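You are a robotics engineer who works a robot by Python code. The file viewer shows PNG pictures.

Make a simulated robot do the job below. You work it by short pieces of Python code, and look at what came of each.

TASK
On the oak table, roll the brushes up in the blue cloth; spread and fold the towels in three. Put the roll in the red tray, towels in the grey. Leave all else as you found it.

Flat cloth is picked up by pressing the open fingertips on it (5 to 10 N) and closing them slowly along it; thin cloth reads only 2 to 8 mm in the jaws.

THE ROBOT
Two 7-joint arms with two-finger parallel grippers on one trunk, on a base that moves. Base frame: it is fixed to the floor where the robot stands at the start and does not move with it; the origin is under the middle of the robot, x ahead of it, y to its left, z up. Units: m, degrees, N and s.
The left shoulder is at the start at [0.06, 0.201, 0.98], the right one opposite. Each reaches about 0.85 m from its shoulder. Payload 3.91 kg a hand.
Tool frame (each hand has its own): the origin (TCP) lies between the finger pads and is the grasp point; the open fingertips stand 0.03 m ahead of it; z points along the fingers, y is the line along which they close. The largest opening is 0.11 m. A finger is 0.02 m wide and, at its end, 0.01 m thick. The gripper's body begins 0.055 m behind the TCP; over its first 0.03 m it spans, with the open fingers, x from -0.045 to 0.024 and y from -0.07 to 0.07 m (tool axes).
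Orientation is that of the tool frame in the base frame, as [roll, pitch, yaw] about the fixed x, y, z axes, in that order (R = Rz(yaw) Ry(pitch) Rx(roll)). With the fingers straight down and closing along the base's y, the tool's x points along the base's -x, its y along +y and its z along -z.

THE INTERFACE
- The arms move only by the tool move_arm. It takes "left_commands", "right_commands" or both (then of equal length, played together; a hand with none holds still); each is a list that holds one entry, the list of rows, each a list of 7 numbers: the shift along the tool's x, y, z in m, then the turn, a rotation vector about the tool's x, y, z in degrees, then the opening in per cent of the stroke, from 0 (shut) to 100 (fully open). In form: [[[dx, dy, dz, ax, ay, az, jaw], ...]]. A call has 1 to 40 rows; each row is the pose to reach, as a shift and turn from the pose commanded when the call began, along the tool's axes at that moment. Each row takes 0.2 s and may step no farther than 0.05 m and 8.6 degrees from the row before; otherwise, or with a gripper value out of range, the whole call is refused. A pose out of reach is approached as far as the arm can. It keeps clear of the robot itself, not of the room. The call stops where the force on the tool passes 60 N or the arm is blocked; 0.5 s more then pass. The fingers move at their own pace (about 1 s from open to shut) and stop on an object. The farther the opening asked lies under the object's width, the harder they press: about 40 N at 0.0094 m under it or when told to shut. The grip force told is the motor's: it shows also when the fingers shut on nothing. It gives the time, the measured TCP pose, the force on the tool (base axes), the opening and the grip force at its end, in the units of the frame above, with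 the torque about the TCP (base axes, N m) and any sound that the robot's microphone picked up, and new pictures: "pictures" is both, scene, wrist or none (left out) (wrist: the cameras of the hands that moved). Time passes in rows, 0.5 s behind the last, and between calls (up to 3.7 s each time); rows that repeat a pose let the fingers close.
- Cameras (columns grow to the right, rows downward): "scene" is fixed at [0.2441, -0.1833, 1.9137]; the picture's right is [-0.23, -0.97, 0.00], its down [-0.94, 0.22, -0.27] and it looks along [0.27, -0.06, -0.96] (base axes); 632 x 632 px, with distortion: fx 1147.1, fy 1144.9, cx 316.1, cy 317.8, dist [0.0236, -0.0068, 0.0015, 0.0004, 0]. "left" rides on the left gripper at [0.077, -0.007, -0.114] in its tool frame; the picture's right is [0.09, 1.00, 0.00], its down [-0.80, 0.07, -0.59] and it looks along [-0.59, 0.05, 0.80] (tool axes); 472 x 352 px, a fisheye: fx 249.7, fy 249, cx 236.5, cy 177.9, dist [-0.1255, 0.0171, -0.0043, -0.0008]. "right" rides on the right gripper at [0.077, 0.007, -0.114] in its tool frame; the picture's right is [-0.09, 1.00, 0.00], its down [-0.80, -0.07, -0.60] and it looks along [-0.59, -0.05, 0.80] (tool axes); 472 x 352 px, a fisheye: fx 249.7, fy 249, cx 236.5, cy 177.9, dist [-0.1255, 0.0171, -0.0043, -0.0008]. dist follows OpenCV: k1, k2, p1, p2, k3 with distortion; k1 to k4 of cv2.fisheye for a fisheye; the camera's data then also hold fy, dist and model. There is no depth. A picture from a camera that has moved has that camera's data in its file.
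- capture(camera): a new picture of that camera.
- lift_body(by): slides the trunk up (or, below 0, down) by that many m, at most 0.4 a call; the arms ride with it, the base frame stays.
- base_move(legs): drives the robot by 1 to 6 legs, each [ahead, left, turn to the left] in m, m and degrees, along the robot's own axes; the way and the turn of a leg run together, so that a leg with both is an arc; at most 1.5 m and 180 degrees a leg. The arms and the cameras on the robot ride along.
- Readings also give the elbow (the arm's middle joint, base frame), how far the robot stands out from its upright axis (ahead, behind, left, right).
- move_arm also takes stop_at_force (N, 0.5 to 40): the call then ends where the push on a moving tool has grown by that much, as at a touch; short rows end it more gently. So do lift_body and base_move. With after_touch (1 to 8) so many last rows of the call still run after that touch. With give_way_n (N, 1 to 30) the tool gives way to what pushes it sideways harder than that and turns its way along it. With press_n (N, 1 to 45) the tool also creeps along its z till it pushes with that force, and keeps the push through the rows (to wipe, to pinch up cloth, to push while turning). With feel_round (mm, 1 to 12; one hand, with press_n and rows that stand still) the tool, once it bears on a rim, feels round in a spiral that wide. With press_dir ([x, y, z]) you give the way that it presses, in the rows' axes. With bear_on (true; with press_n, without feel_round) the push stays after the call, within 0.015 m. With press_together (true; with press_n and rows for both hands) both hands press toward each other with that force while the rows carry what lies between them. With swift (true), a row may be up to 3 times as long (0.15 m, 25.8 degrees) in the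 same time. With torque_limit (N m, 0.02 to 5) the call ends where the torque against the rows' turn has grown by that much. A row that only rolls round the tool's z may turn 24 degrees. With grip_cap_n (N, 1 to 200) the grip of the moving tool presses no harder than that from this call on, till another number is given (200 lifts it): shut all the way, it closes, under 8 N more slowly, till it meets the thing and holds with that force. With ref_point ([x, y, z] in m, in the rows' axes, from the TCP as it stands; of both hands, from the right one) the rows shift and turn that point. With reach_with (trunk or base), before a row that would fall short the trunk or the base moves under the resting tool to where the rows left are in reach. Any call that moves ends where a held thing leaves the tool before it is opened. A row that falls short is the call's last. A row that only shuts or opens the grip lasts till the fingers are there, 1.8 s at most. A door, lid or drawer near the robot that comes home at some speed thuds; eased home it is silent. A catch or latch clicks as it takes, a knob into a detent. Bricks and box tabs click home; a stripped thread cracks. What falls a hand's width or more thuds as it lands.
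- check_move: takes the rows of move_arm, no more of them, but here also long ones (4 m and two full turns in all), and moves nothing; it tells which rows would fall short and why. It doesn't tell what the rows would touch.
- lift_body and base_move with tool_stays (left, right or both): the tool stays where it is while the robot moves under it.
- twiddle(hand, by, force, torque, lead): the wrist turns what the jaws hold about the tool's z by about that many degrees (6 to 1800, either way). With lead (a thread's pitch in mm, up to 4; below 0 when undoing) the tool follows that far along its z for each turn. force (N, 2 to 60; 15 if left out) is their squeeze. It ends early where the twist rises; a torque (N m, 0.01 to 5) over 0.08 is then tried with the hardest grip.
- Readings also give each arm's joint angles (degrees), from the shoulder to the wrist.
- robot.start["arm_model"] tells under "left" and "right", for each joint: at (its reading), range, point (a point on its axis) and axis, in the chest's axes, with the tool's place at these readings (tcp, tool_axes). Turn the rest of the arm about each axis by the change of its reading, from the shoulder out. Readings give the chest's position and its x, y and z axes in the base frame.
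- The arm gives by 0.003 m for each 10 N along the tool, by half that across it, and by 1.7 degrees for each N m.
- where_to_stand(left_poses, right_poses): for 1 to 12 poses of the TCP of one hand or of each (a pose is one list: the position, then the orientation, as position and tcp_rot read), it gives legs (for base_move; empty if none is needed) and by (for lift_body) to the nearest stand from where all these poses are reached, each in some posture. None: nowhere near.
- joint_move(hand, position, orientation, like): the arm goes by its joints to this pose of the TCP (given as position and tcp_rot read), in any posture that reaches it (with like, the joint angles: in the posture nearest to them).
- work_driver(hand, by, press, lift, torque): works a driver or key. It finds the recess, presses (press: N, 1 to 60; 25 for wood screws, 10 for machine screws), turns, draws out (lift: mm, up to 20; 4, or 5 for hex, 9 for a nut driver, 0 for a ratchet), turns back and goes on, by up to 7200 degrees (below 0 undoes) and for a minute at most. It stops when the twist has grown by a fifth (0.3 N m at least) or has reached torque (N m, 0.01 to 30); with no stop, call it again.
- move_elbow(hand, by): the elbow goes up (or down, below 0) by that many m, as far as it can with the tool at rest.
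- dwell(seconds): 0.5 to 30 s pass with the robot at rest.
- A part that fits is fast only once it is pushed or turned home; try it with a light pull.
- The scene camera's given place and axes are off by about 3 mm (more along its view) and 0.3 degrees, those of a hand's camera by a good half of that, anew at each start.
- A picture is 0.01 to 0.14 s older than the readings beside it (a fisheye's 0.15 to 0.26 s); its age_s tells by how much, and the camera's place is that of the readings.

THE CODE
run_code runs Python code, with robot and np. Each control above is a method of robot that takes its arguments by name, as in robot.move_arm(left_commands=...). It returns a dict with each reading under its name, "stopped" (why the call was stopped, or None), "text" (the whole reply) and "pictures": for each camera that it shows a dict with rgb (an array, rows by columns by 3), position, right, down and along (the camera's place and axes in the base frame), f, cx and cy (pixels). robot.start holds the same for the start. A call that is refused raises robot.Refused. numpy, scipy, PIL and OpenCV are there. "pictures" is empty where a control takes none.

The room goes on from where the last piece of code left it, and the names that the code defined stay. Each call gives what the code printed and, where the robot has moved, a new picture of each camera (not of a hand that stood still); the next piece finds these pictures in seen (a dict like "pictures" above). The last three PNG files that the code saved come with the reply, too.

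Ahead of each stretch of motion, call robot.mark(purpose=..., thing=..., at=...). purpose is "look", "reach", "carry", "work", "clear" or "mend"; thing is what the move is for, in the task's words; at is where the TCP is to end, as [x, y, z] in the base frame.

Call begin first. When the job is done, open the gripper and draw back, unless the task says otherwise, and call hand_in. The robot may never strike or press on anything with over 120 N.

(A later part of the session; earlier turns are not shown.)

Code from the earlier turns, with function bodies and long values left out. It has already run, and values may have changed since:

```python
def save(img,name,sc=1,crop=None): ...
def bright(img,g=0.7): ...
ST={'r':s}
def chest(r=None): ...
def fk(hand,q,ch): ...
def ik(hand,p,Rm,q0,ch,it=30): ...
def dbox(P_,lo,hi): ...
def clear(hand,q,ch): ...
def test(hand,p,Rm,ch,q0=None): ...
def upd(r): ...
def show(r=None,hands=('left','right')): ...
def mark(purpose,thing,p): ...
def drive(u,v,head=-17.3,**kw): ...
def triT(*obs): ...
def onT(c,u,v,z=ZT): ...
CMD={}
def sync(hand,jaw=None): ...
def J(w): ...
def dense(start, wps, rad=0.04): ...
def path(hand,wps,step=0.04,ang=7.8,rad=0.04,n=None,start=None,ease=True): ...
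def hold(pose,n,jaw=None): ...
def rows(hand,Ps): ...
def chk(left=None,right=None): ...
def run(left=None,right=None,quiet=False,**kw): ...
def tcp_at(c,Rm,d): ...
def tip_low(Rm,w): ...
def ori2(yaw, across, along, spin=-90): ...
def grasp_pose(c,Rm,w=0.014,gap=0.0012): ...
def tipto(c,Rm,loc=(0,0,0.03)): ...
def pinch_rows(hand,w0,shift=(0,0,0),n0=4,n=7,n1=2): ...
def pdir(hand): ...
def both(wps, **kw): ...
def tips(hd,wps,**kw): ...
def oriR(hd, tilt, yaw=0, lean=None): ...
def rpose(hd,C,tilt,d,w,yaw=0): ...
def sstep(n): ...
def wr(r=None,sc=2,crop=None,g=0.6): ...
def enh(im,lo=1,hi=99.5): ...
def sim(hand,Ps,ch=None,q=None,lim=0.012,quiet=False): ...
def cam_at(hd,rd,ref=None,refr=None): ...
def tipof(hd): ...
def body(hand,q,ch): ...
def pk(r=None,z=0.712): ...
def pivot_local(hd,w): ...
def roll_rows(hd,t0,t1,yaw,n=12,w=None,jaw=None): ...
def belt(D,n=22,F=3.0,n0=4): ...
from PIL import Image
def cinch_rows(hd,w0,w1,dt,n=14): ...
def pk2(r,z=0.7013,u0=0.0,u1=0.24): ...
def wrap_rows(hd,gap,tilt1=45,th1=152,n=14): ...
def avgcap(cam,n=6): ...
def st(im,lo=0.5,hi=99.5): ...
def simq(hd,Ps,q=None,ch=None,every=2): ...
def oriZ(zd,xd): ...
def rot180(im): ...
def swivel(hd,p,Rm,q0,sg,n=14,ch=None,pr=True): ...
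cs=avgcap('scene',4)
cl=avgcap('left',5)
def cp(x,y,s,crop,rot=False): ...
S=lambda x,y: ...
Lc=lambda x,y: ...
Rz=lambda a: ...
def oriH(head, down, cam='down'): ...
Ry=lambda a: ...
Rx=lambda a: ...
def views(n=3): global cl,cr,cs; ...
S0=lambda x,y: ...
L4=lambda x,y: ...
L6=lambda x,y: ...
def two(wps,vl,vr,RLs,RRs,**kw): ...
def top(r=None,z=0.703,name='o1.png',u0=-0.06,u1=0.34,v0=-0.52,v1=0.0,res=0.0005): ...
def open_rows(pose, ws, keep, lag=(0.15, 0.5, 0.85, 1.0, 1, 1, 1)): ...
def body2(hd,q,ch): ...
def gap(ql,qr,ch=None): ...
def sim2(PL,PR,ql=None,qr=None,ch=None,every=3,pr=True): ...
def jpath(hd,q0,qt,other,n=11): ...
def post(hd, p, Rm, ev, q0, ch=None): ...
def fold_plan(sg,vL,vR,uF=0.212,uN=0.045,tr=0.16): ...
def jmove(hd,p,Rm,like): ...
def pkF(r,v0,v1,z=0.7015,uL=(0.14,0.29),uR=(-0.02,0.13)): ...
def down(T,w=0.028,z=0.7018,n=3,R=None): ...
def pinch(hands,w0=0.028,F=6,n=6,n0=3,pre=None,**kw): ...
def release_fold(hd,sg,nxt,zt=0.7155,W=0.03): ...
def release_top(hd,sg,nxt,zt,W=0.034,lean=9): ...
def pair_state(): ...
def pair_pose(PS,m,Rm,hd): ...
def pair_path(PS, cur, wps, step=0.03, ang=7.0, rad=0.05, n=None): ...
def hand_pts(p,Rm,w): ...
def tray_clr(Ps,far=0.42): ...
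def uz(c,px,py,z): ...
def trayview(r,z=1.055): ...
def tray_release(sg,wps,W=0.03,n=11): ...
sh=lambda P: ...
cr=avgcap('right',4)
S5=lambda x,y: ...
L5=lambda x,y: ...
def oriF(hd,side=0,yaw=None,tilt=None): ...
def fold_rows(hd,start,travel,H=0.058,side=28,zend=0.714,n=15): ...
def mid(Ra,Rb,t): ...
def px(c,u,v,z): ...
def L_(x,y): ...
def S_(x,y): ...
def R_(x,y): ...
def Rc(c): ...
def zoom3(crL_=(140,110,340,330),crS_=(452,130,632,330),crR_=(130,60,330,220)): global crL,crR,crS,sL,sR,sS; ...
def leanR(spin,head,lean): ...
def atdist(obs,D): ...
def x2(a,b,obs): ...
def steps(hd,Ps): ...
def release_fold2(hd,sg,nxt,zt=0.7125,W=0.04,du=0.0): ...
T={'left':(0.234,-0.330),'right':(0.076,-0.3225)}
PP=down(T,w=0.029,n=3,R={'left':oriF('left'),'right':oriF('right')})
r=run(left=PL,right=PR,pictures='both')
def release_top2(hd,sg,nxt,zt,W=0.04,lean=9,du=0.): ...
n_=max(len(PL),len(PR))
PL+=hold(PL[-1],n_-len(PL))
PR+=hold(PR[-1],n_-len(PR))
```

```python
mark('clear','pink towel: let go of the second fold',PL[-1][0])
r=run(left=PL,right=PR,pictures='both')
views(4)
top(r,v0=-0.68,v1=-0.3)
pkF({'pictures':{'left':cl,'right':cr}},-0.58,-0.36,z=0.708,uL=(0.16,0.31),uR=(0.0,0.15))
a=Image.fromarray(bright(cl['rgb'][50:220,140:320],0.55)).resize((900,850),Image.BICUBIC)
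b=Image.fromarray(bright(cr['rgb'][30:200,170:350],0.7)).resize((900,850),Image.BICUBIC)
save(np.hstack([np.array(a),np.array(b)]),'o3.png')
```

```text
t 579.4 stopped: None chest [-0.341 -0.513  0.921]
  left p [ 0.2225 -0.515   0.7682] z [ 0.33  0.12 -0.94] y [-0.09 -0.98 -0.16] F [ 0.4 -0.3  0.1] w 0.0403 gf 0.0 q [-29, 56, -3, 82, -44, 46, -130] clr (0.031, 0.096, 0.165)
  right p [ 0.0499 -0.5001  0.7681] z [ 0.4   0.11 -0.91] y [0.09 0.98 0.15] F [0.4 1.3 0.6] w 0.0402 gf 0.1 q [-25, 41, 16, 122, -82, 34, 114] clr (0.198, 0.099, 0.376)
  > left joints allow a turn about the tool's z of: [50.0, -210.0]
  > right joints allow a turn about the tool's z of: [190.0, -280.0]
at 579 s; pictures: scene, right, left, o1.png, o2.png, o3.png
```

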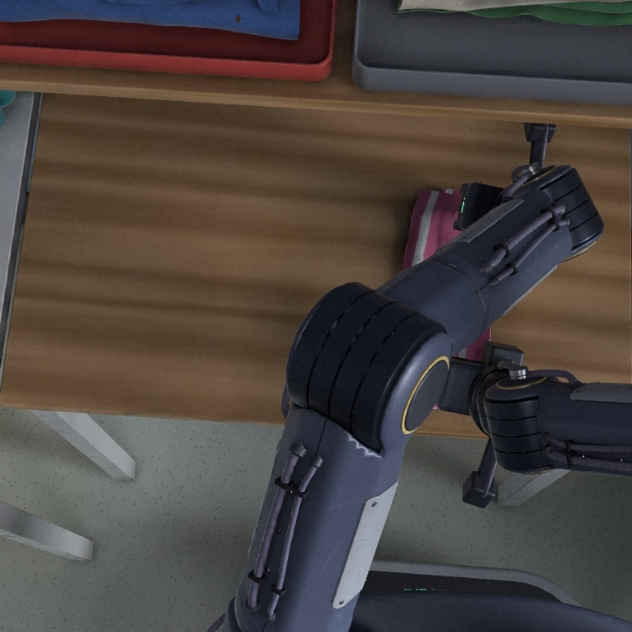

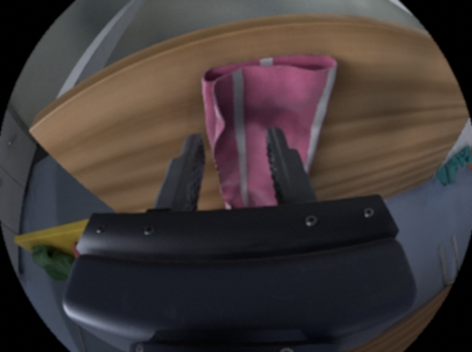

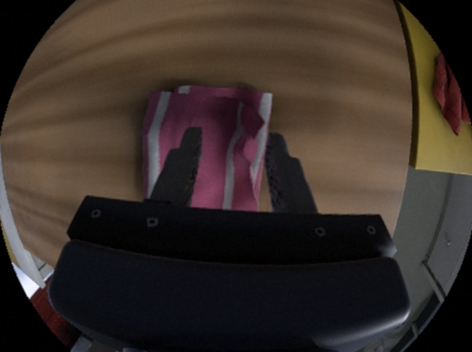

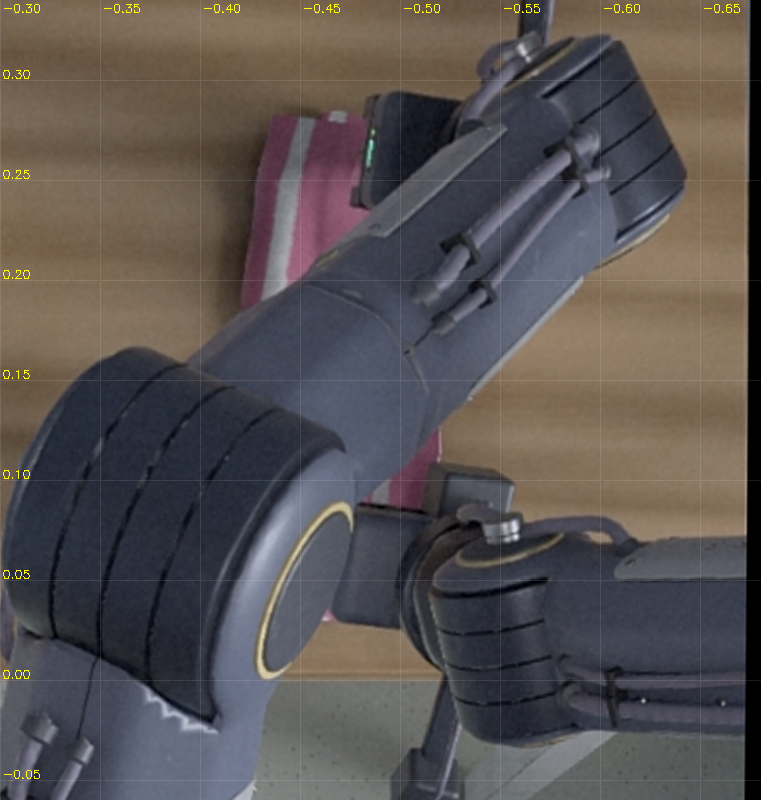

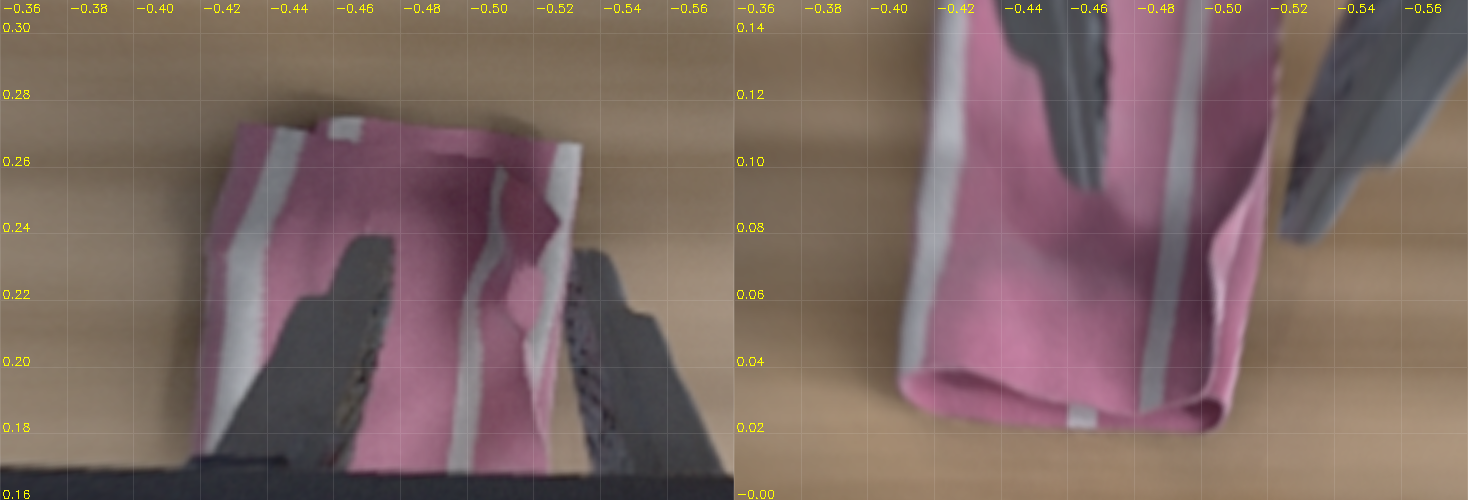

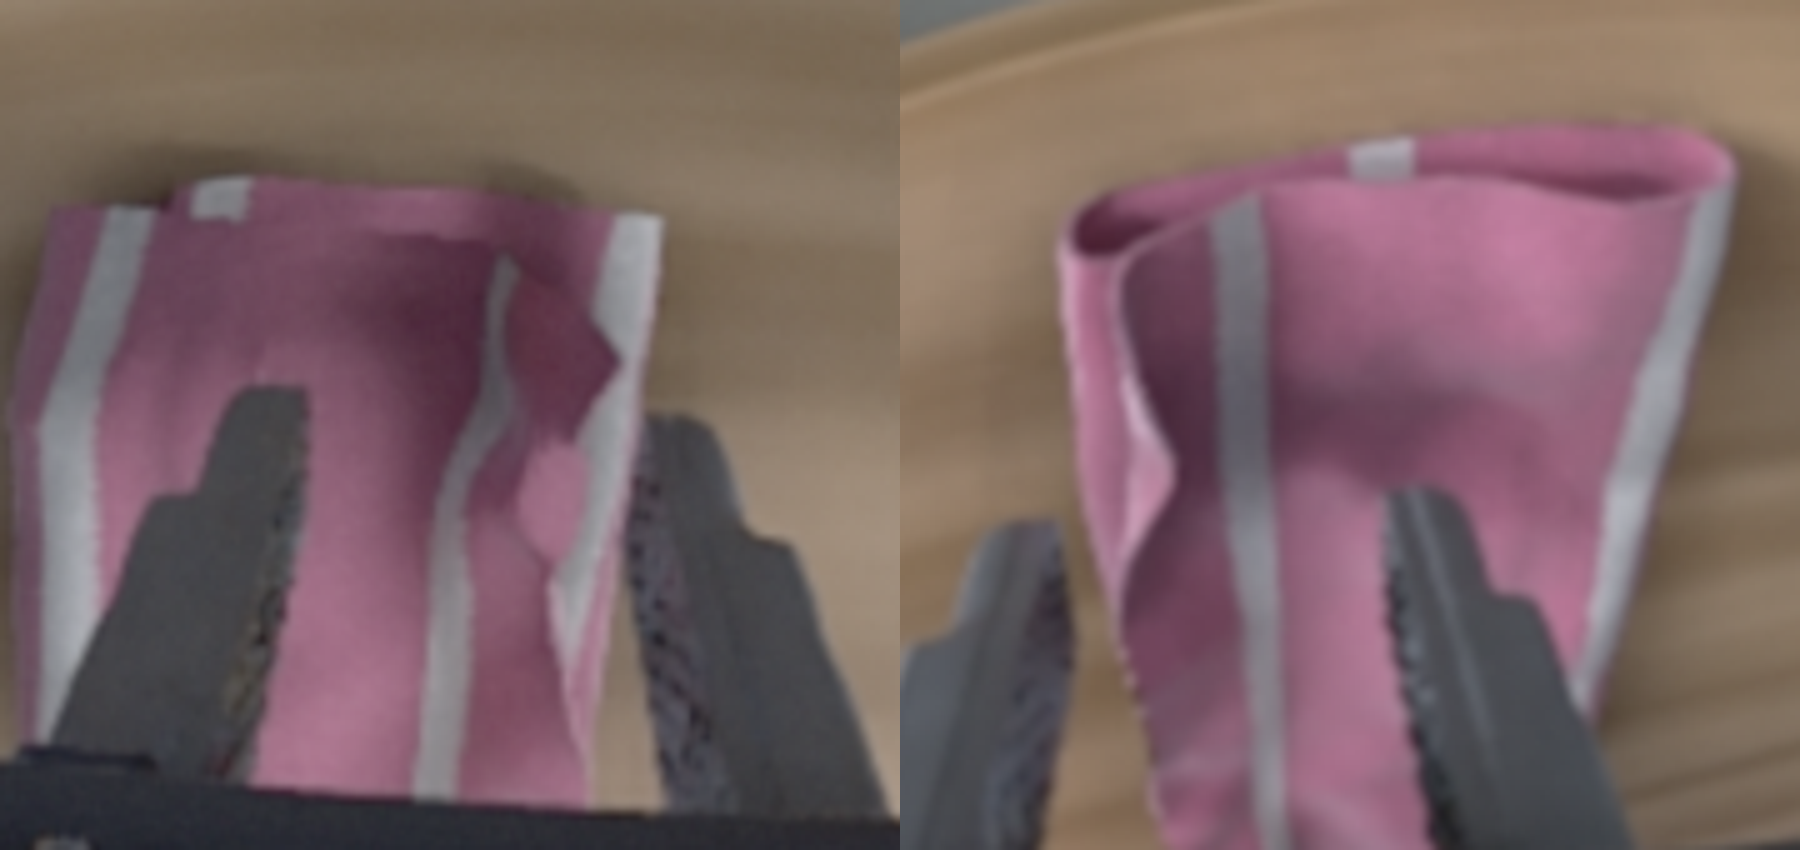

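```python
T={'left':(0.232,-0.516),'right':(0.060,-0.500)}
RR={hd:Rx(6)@oriF(hd) for hd in T}
PP=down(T,w=0.042,z=0.7012,n=4,R=RR)
for hd in PP:
    for k in PP[hd]: k[2]=J(0.042)
sim2(PP['left'],PP['right'],pr=False)
mark('reach','folded pink towel',PP['left'][-1][0])
r=pinch(('left','right'),w0=0.042,F=6,n=7,pre=PP,pictures='both')
pkF(r,-0.58,-0.36,z=0.708,uL=(0.16,0.31),uR=(0.0,0.15))
m0,PS=pair_state(); print(m0,PS['left'][0])
```

```text
=> min gap 0.036 min clr [0.035 0.066 0.163] err 0.0002
t 594.9 stopped: None chest [-0.341 -0.513  0.921]
  left p [ 0.2244 -0.5182  0.7326] z [ 0.32  0.07 -0.94] y [-0.09 -0.99 -0.11] F [-0.3  0.1  6.3] w 0.0096 gf 28.8 q [-27, 59, -3, 82, -45, 40, -128] clr (0.058, 0.064, 0.163)
  right p [ 0.0506 -0.501   0.7334] z [ 0.41  0.06 -0.91] y [0.08 0.99 0.11] F [1.9 2.3 7. ] w 0.0027 gf 39.8 q [-27, 47, 12, 121, -92, 35, 124] clr (0.213, 0.066, 0.377)
  > left joints allow a turn about the tool's z of: [50.0, -210.0]
  > right joints allow a turn about the tool's z of: [50.0, -290.0]
[ 0.14873891 -0.50764563  0.70344175] [ 0.08567953 -0.00827949 -0.0009361 ]
at 595 s; pictures: scene, right, left, o2.png
```

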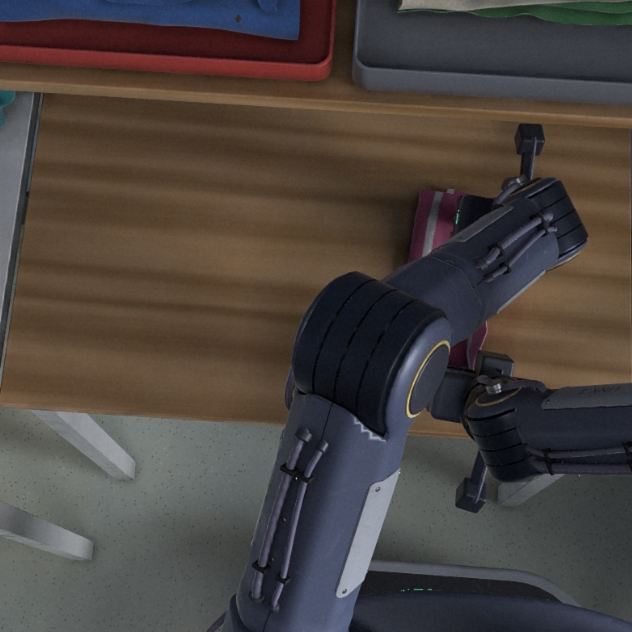

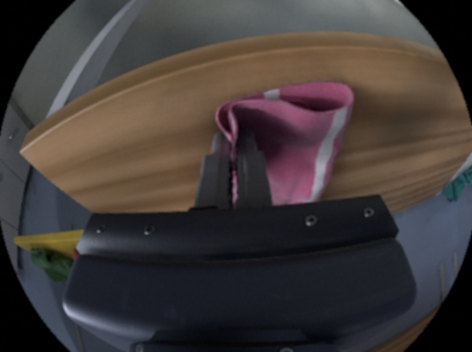

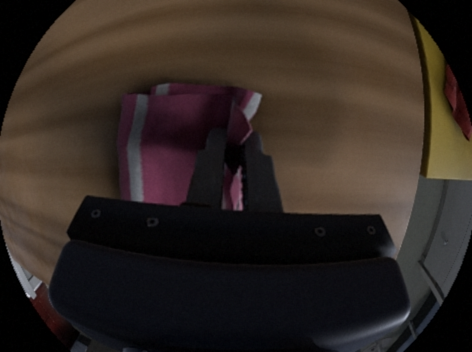

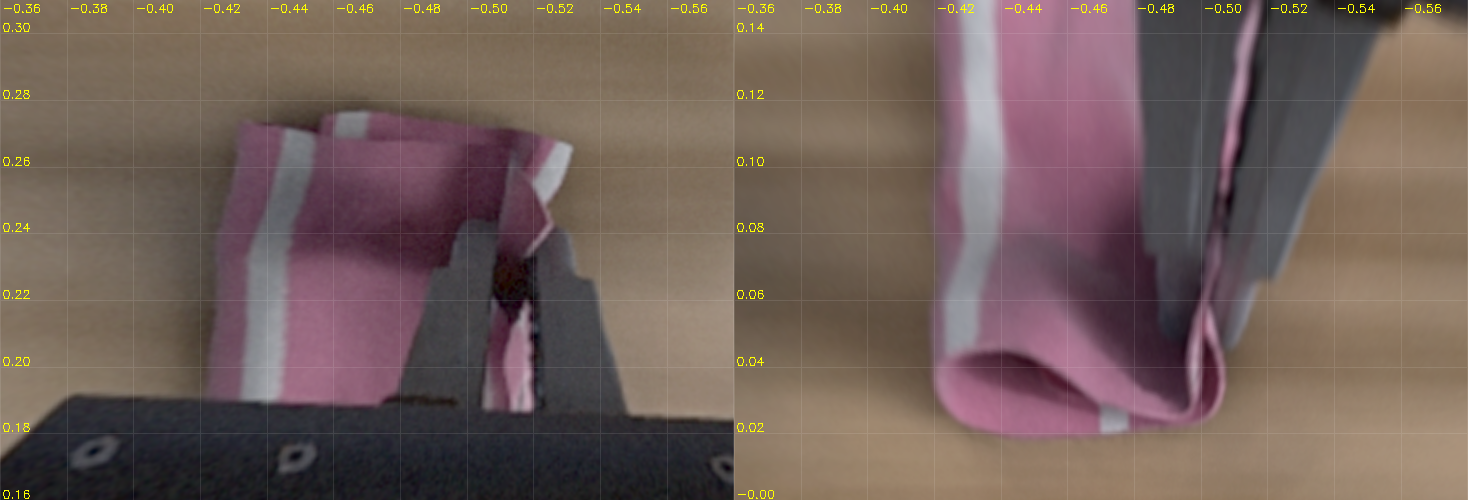

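```python
RCp=Ry(44)@Rz(95.5)
PL,PR,cur=pair_path(PS,(m0,np.eye(3)),[([0.120,-0.492,0.755],Rz(15)),([0.075,-0.495,0.84],Ry(12)@Rz(48)),([0.09,-0.504,1.04],RCp)])
print(len(PL)); ql,qr=sim2(PL,PR,every=2); chk(PL,PR)
print(PL[-1][1][:,2].round(2),PR[-1][1][:,2].round(2))
```

```text
17
0 L [-28, 58, -4, 83, -44, 42, -125] (0.051, 0.074, 0.166) R [-26, 44, 13, 123, -91, 33, 119] (0.214, 0.077, 0.387) gap 0.047 err 0.0
2 L [-32, 50, -8, 89, -41, 46, -114] (0.039, 0.118, 0.192) R [-23, 33, 16, 129, -85, 29, 100] (0.222, 0.117, 0.395) gap 0.061 err 0.0001
4 L [-38, 43, -13, 95, -41, 48, -100] (0.025, 0.157, 0.228) R [-18, 24, 19, 134, -81, 24, 81] (0.21, 0.147, 0.397) gap 0.073 err 0.0001
6 L [-45, 36, -17, 100, -41, 52, -87] (0.036, 0.195, 0.268) R [-9, 15, 24, 136, -67, 20, 50] (0.194, 0.18, 0.396) gap 0.076 err 0.0
8 L [-51, 29, -21, 102, -41, 56, -74] (0.068, 0.228, 0.285) R [4, 6, 35, 134, -43, 21, 10] (0.167, 0.216, 0.389) gap 0.077 err 0.0
10 L [-57, 23, -24, 103, -43, 60, -62] (0.067, 0.263, 0.301) R [10, -1, 39, 129, -23, 26, -24] (0.146, 0.25, 0.379) gap 0.078 err 0.0002
12 L [-63, 18, -25, 103, -46, 65, -49] (0.086, 0.297, 0.321) R [10, -5, 36, 122, -12, 32, -50] (0.136, 0.285, 0.371) gap 0.082 err 0.0
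14 L [-68, 14, -26, 101, -48, 71, -35] (0.106, 0.298, 0.338) R [8, -6, 33, 114, -7, 39, -68] (0.122, 0.302, 0.356) gap 0.082 err 0.0
16 L [-71, 13, -26, 100, -50, 75, -28] (0.119, 0.298, 0.344) R [7, -6, 32, 109, -5, 42, -77] (0.122, 0.302, 0.346) gap 0.082 err 0.0001
 => min gap 0.047 min clr [0.023 0.074 0.166] err 0.0002
 sim left 17 rows; min clr shelf/table/wall [0.023 0.074 0.166] at [5 0 0] err 0.0001 q [-71, 13, -26, 100, -50, 75, -28]
 sim right 17 rows; min clr shelf/table/wall [0.121 0.077 0.346] at [15  0 16] err 0.0002 q [7, -6, 32, 109, -5, 42, -77]
 check: every row is in reach
[ 0.58  0.32 -0.75] [ 0.56  0.41 -0.73]
at 599 s; pictures: scene
```

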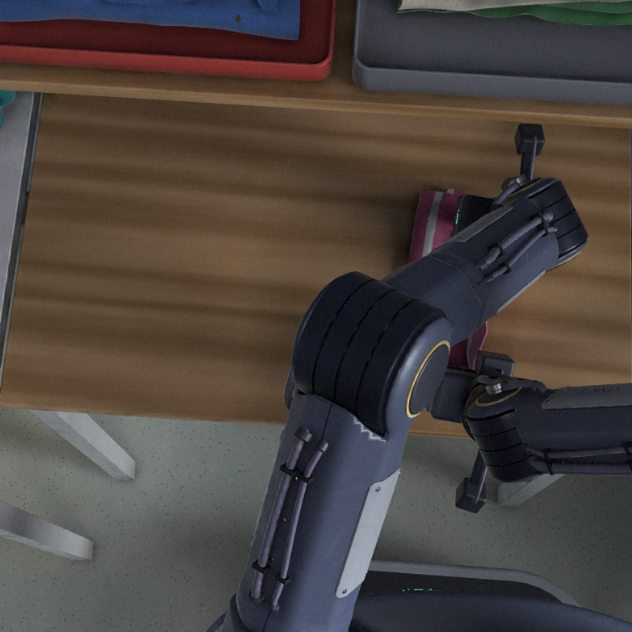

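```python
mark('carry','folded pink towel to the grey tray',[0.32,-0.504,1.11])
r=run(left=hold(CMD['left'],1)+PL,right=hold(CMD['right'],1)+PR,grip_cap_n=200,pictures='both')
print(tipof('left'),tipof('right'))
views(4)
a=Image.fromarray(bright(cl['rgb'][50:220,150:320],0.6)).resize((850,850),Image.BICUBIC)
b=Image.fromarray(bright(cr['rgb'][20:190,170:340],0.8)).resize((850,850),Image.BICUBIC)
save(np.hstack([np.array(a),np.array(b)]),'o1.png')
Image.fromarray(bright(cs['rgb'][190:330,340:632])).resize((292*5,140*5),Image.BICUBIC).save('o2.png')
```

```text
t 602.8 stopped: None chest [-0.342 -0.513  0.92 ]
  left p [ 0.0736 -0.426   1.0612] z [ 0.57  0.31 -0.76] y [0.79 0.01 0.61] F [ 0.5 -0.6 -0.4] w 0.0029 gf 17.8 q [-70, 12, -25, 100, -50, 76, -28] clr (0.121, 0.298, 0.345)
  right p [ 0.0742 -0.6017  1.0619] z [ 0.55  0.4  -0.73] y [-0.8  -0.01 -0.61] F [0.4 1.6 0.1] w 0.0027 gf 39.7 q [5, -5, 30, 108, -7, 43, -75] clr (0.122, 0.302, 0.346)
  > left joints allow a turn about the tool's z of: [140.0, -200.0]
  > right joints allow a turn about the tool's z of: [290.0, -100.0]
[ 0.09084246 -0.41656289  1.03852426] [ 0.09073579 -0.58957685  1.03999806]
at 603 s; pictures: scene, right, left, o1.png, o2.png
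```

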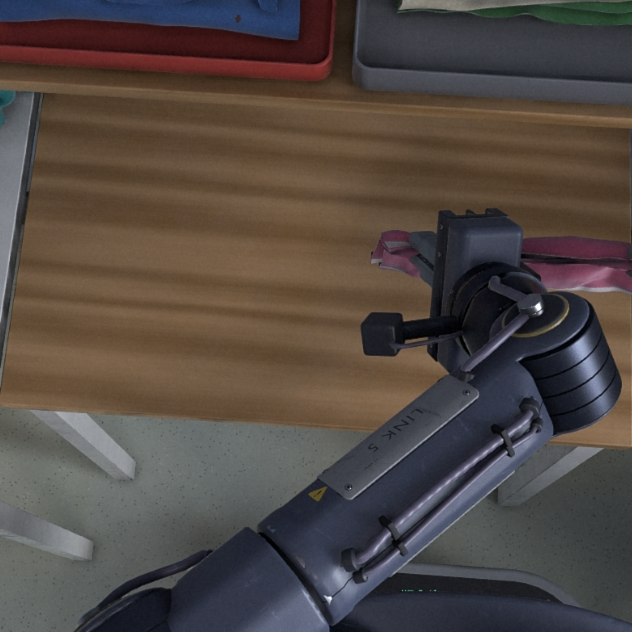

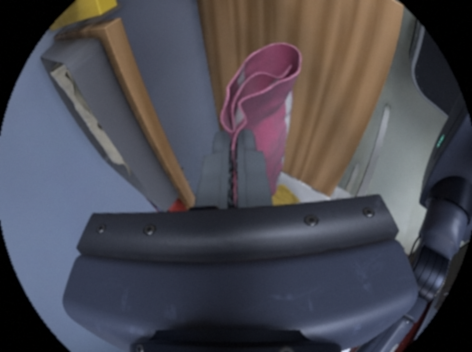

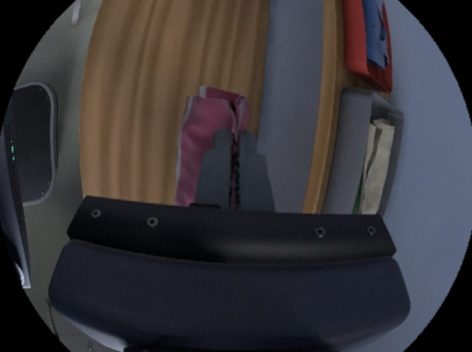

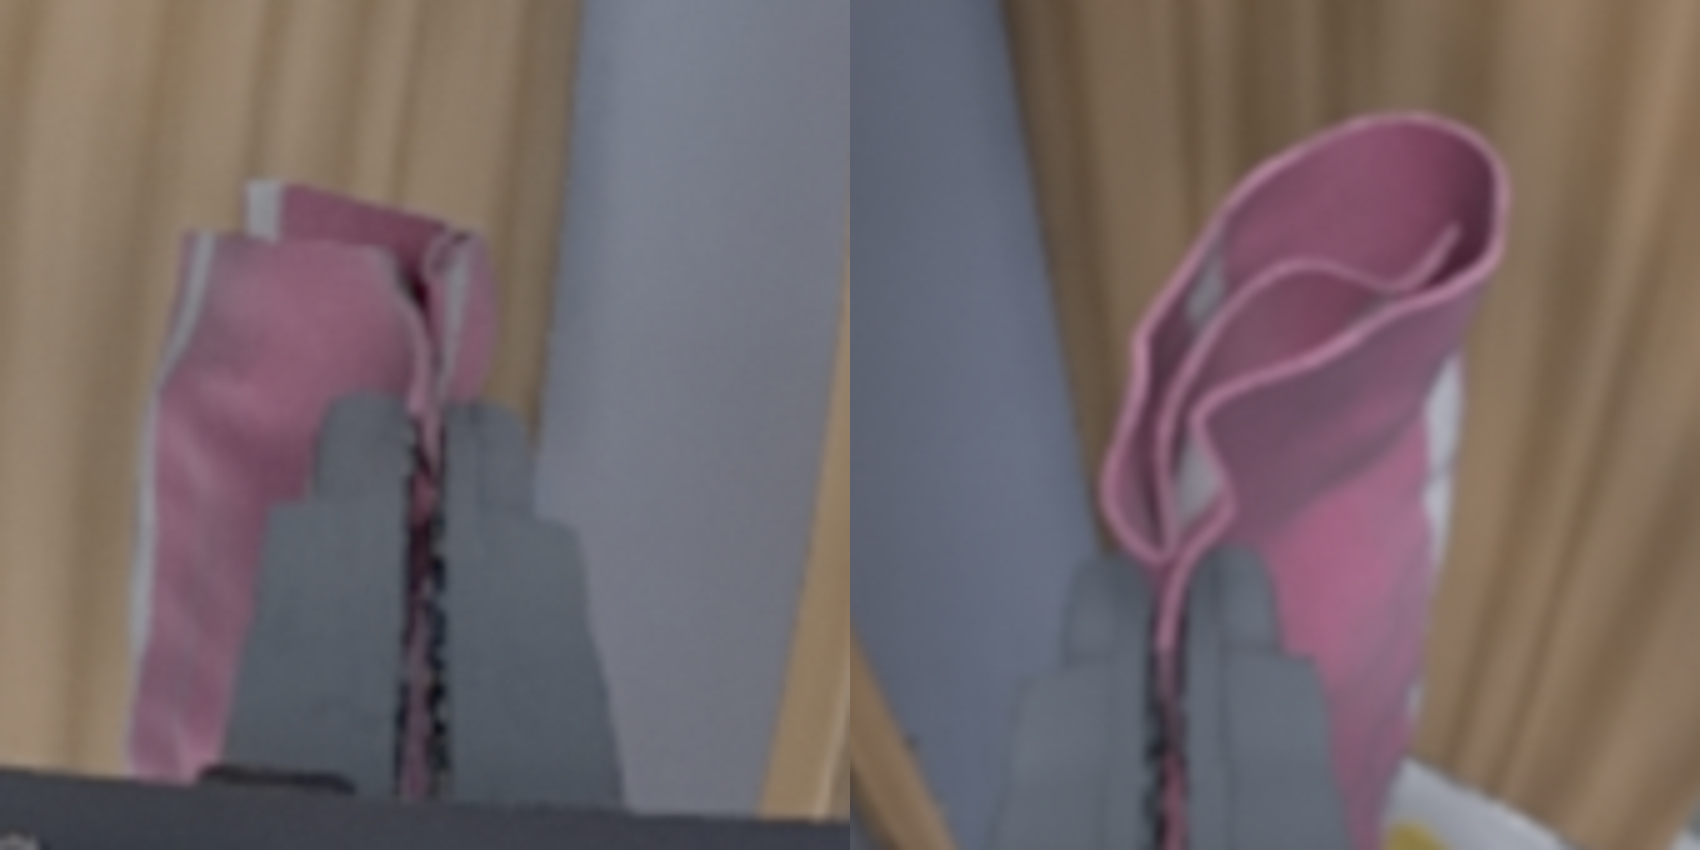

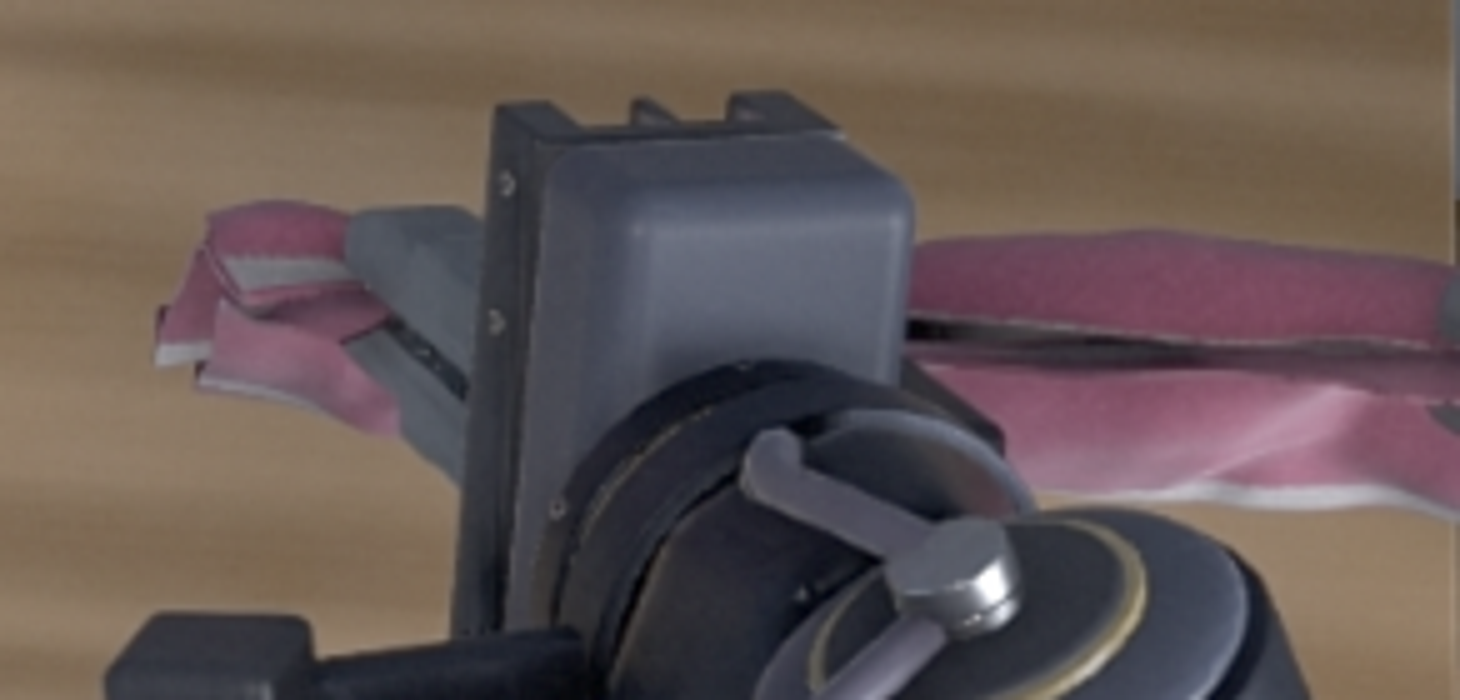

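```python
r=upd(robot.lift_body(by=0.18)); sync('left',0.); sync('right',0.); show(r)
m1,PS=pair_state(); print(m1,PS['left'][0])
PL,PR,cur=pair_path(PS,(m1,np.eye(3)),[([0.30,-0.503,1.225],Ry(5)),([0.392,-0.503,1.182],Ry(6))])
ql,qr=sim2(PL,PR,pr=False); print(tray_clr(PL),tray_clr(PR)); chk(PL,PR)
assert min(ST['r']['left_grip_width'],ST['r']['right_grip_width'])>0.0015
r=run(left=PL,right=PR,pictures='both')
print(tipof('left'),tipof('right'))
views(4)
a=Image.fromarray(bright(cl['rgb'][0:220,110:370],0.55)).resize((910,770),Image.BICUBIC)
b=Image.fromarray(bright(cr['rgb'][0:220,160:420],0.8)).resize((910,770),Image.BICUBIC)
save(np.hstack([np.array(a),np.array(b)]),'o2.png')
trayview({'pictures':{'left':cl,'right':cr}},z=1.075)
```

```text
t 605.7 stopped: None chest [-0.342 -0.513  1.101]
  left p [ 0.0738 -0.4261  1.2404] z [ 0.57  0.31 -0.76] y [0.79 0.01 0.61] F [ 0.6 -0.5 -0.4] w 0.0029 gf 17.6 q [-70, 12, -25, 100, -50, 75, -28] clr (0.249, 0.431, 0.345)
  right p [ 0.0743 -0.6019  1.2412] z [ 0.55  0.4  -0.73] y [-0.8  -0.01 -0.6 ] F [0.4 1.4 0.3] w 0.0027 gf 40.1 q [7, -6, 32, 108, -6, 43, -75] clr (0.252, 0.433, 0.347)
[ 0.0909051  -0.50330403  1.21850029] [ 0.0001007   0.08658857 -0.00076606]
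 => min gap 0.077 min clr [0.115 0.431 0.052] err 0.0
[0.115  0.0913 1.1721] [0.1168 0.092  1.173 ]
 sim left 12 rows; min clr shelf/table/wall [0.115 0.431 0.052] at [ 9  0 11] err 0.0 q [-34, 54, -23, 44, -36, 60, -53]
 sim right 12 rows; min clr shelf/table/wall [0.117 0.433 0.054] at [10  0 11] err 0.0 q [1, 45, 29, 53, -28, 46, -82]
 check: every row is in reach
t 608.7 stopped: None chest [-0.34  -0.514  1.101]
  left p [ 0.3731 -0.4253  1.2034] z [ 0.65  0.31 -0.69] y [0.72 0.01 0.69] F [ 0.6 -0.5 -0.3] w 0.0029 gf 18.1 q [-34, 53, -22, 46, -38, 59, -52] clr (0.118, 0.429, 0.054)
  right p [ 0.3725 -0.6009  1.204 ] z [ 0.63  0.41 -0.67] y [-0.72 -0.01 -0.69] F [0.7 1.6 0.1] w 0.0027 gf 40.1 q [0, 44, 28, 54, -26, 45, -83] clr (0.119, 0.432, 0.056)
  > left joints allow a turn about the tool's z of: [120.0, -250.0]
  > right joints allow a turn about the tool's z of: [290.0, -100.0]
[ 0.39278897 -0.41595983  1.18272581] [ 0.39120958 -0.58869475  1.18403922]
at 609 s; pictures: scene, right, left, o2.png, o1.png
```

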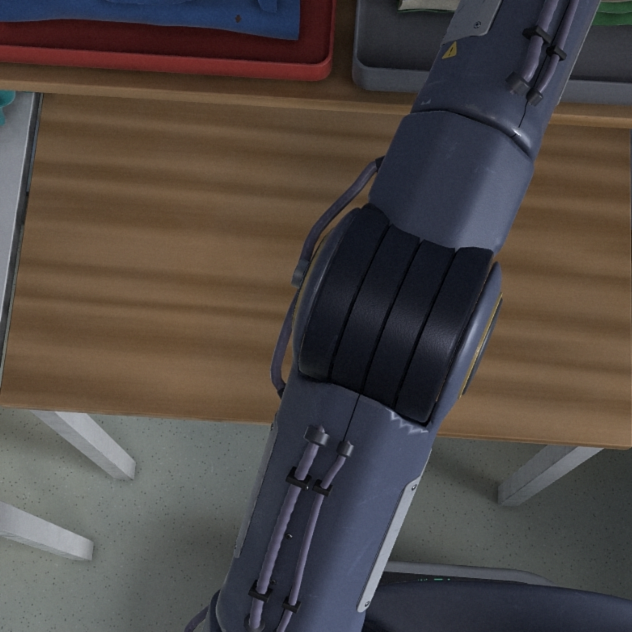

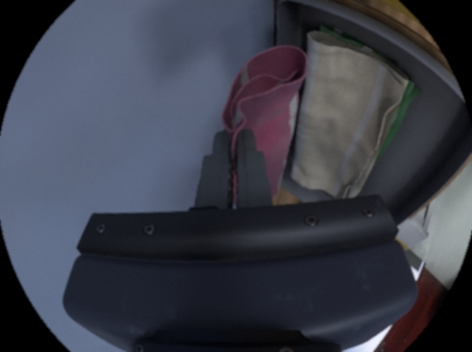

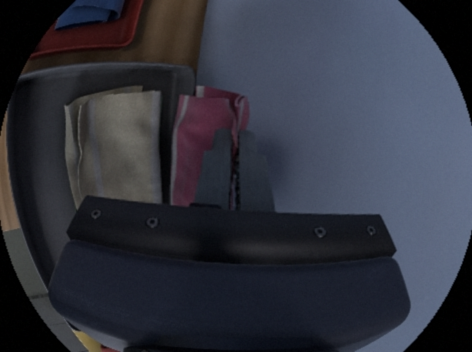

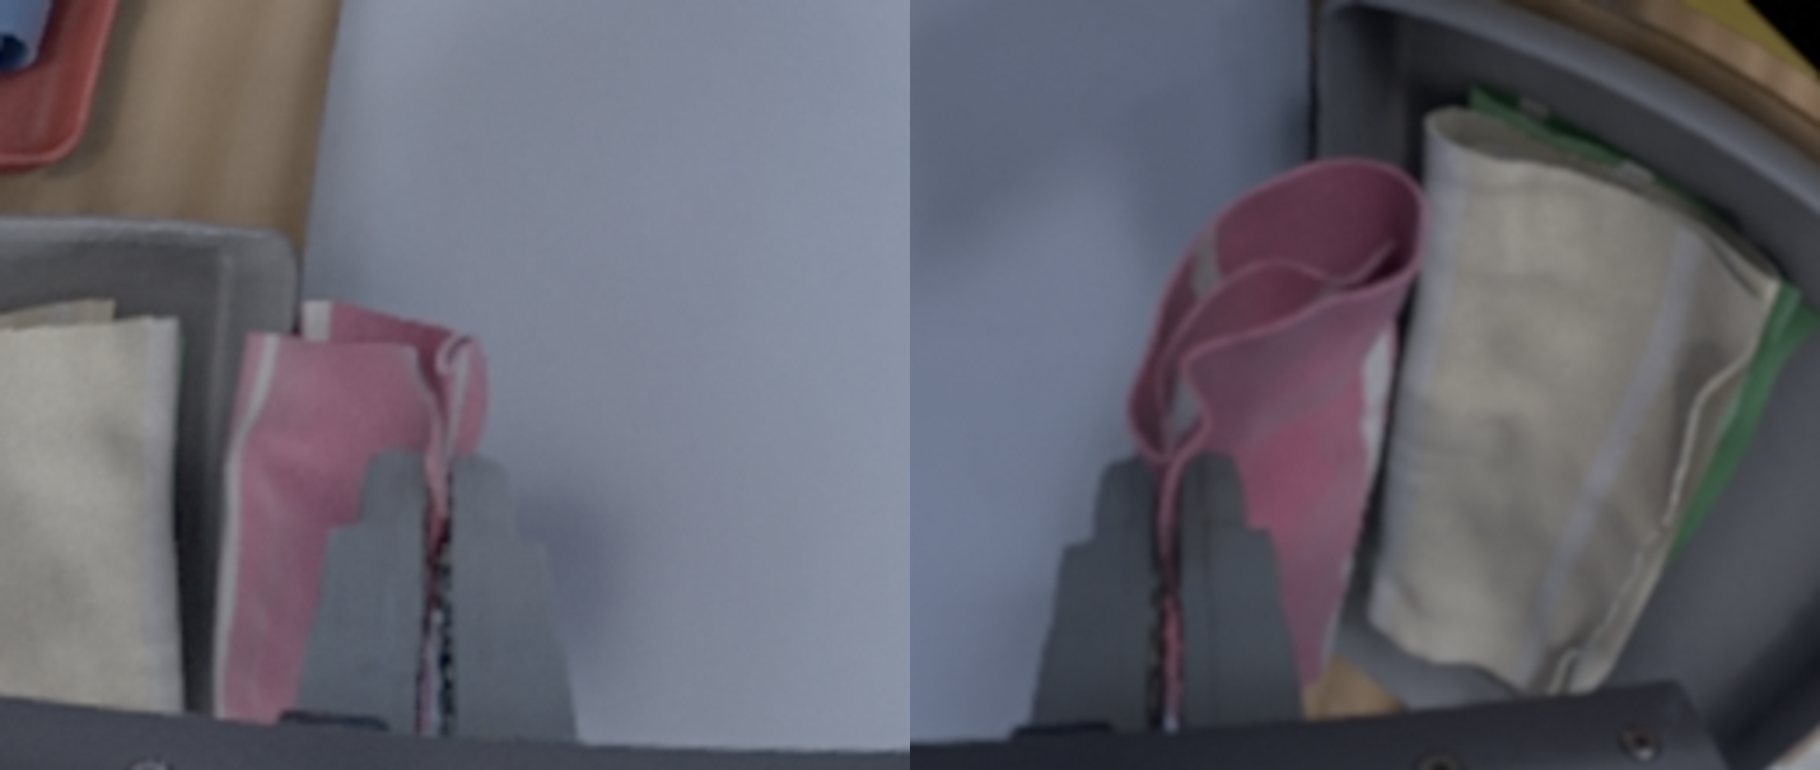

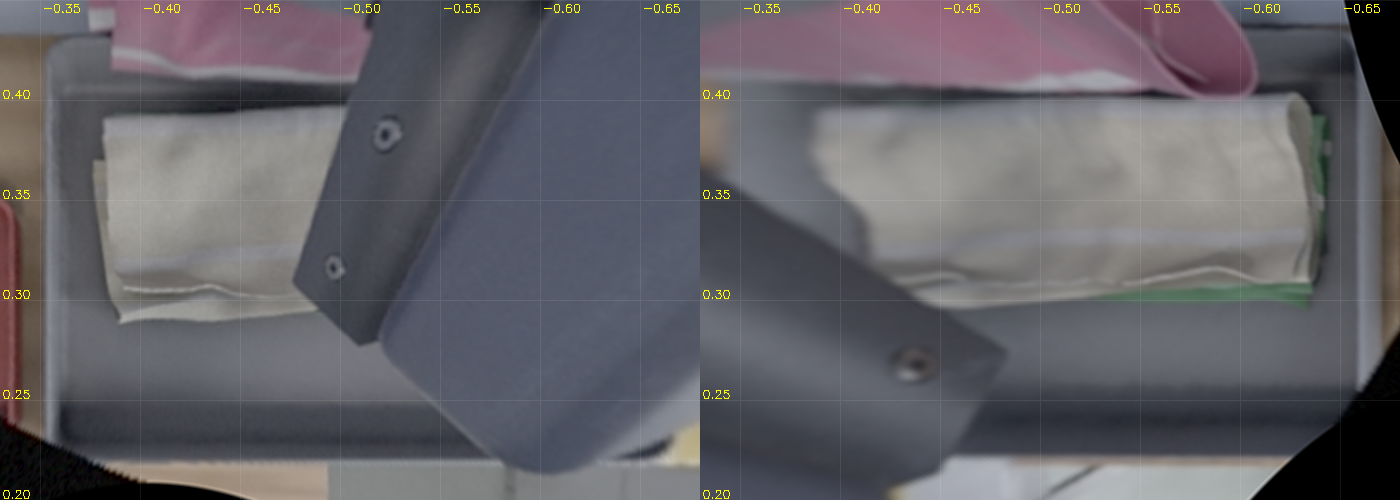

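```python
PL2,PR2,cur2=pair_path(PS,cur,[([0.383,-0.503,1.157],Ry(6)),([0.346,-0.503,1.134],Ry(-2)),([0.313,-0.503,1.089],Ry(-11))],step=0.016,rad=0.02)
print(len(PL2),tray_clr(PL2),tray_clr(PR2)); sim2(PL2,PR2,pr=False)
mark('carry','lay the pink towel in the grey tray',[0.313,-0.503,1.115])
r=run(left=PL2,right=PR2,pictures='both')
print(tipof('left'),tipof('right'))
views(3)
a=Image.fromarray(bright(cl['rgb'][0:220,110:370],0.55)).resize((910,770),Image.BICUBIC)
b=Image.fromarray(bright(cr['rgb'][0:220,110:370],0.7)).resize((910,770),Image.BICUBIC)
save(np.hstack([np.array(a),np.array(b)]),'o2.png')
trayview({'pictures':{'left':cl,'right':cr}},z=1.082)
```

```text
9 [0.0299 0.0762 1.081 ] [0.0332 0.0768 1.0818]
 => min gap 0.078 min clr [0.03  0.417 0.055] err 0.0002
t 611.7 stopped: None chest [-0.34  -0.514  1.101]
  left p [ 0.3002 -0.4259  1.1145] z [ 0.42  0.32 -0.85] y [0.9  0.01 0.44] F [ 0.5 -0.3 -0.3] w 0.0029 gf 18.4 q [-35, 50, -21, 62, -33, 63, -53] clr (0.032, 0.419, 0.105)
  right p [ 0.3012 -0.6009  1.1151] z [ 0.4   0.4  -0.82] y [-0.9  -0.   -0.44] F [0.6 1.4 0.1] w 0.0027 gf 40.1 q [4, 41, 26, 70, -23, 49, -76] clr (0.035, 0.422, 0.106)
  > left joints allow a turn about the tool's z of: [130.0, -260.0]
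  > right joints allow a turn about the tool's z of: [290.0, -110.0]
[ 0.31269937 -0.41627645  1.08896235] [ 0.31335505 -0.58902985  1.0903677 ]
at 612 s; pictures: scene, right, left, o2.png, o1.png
```

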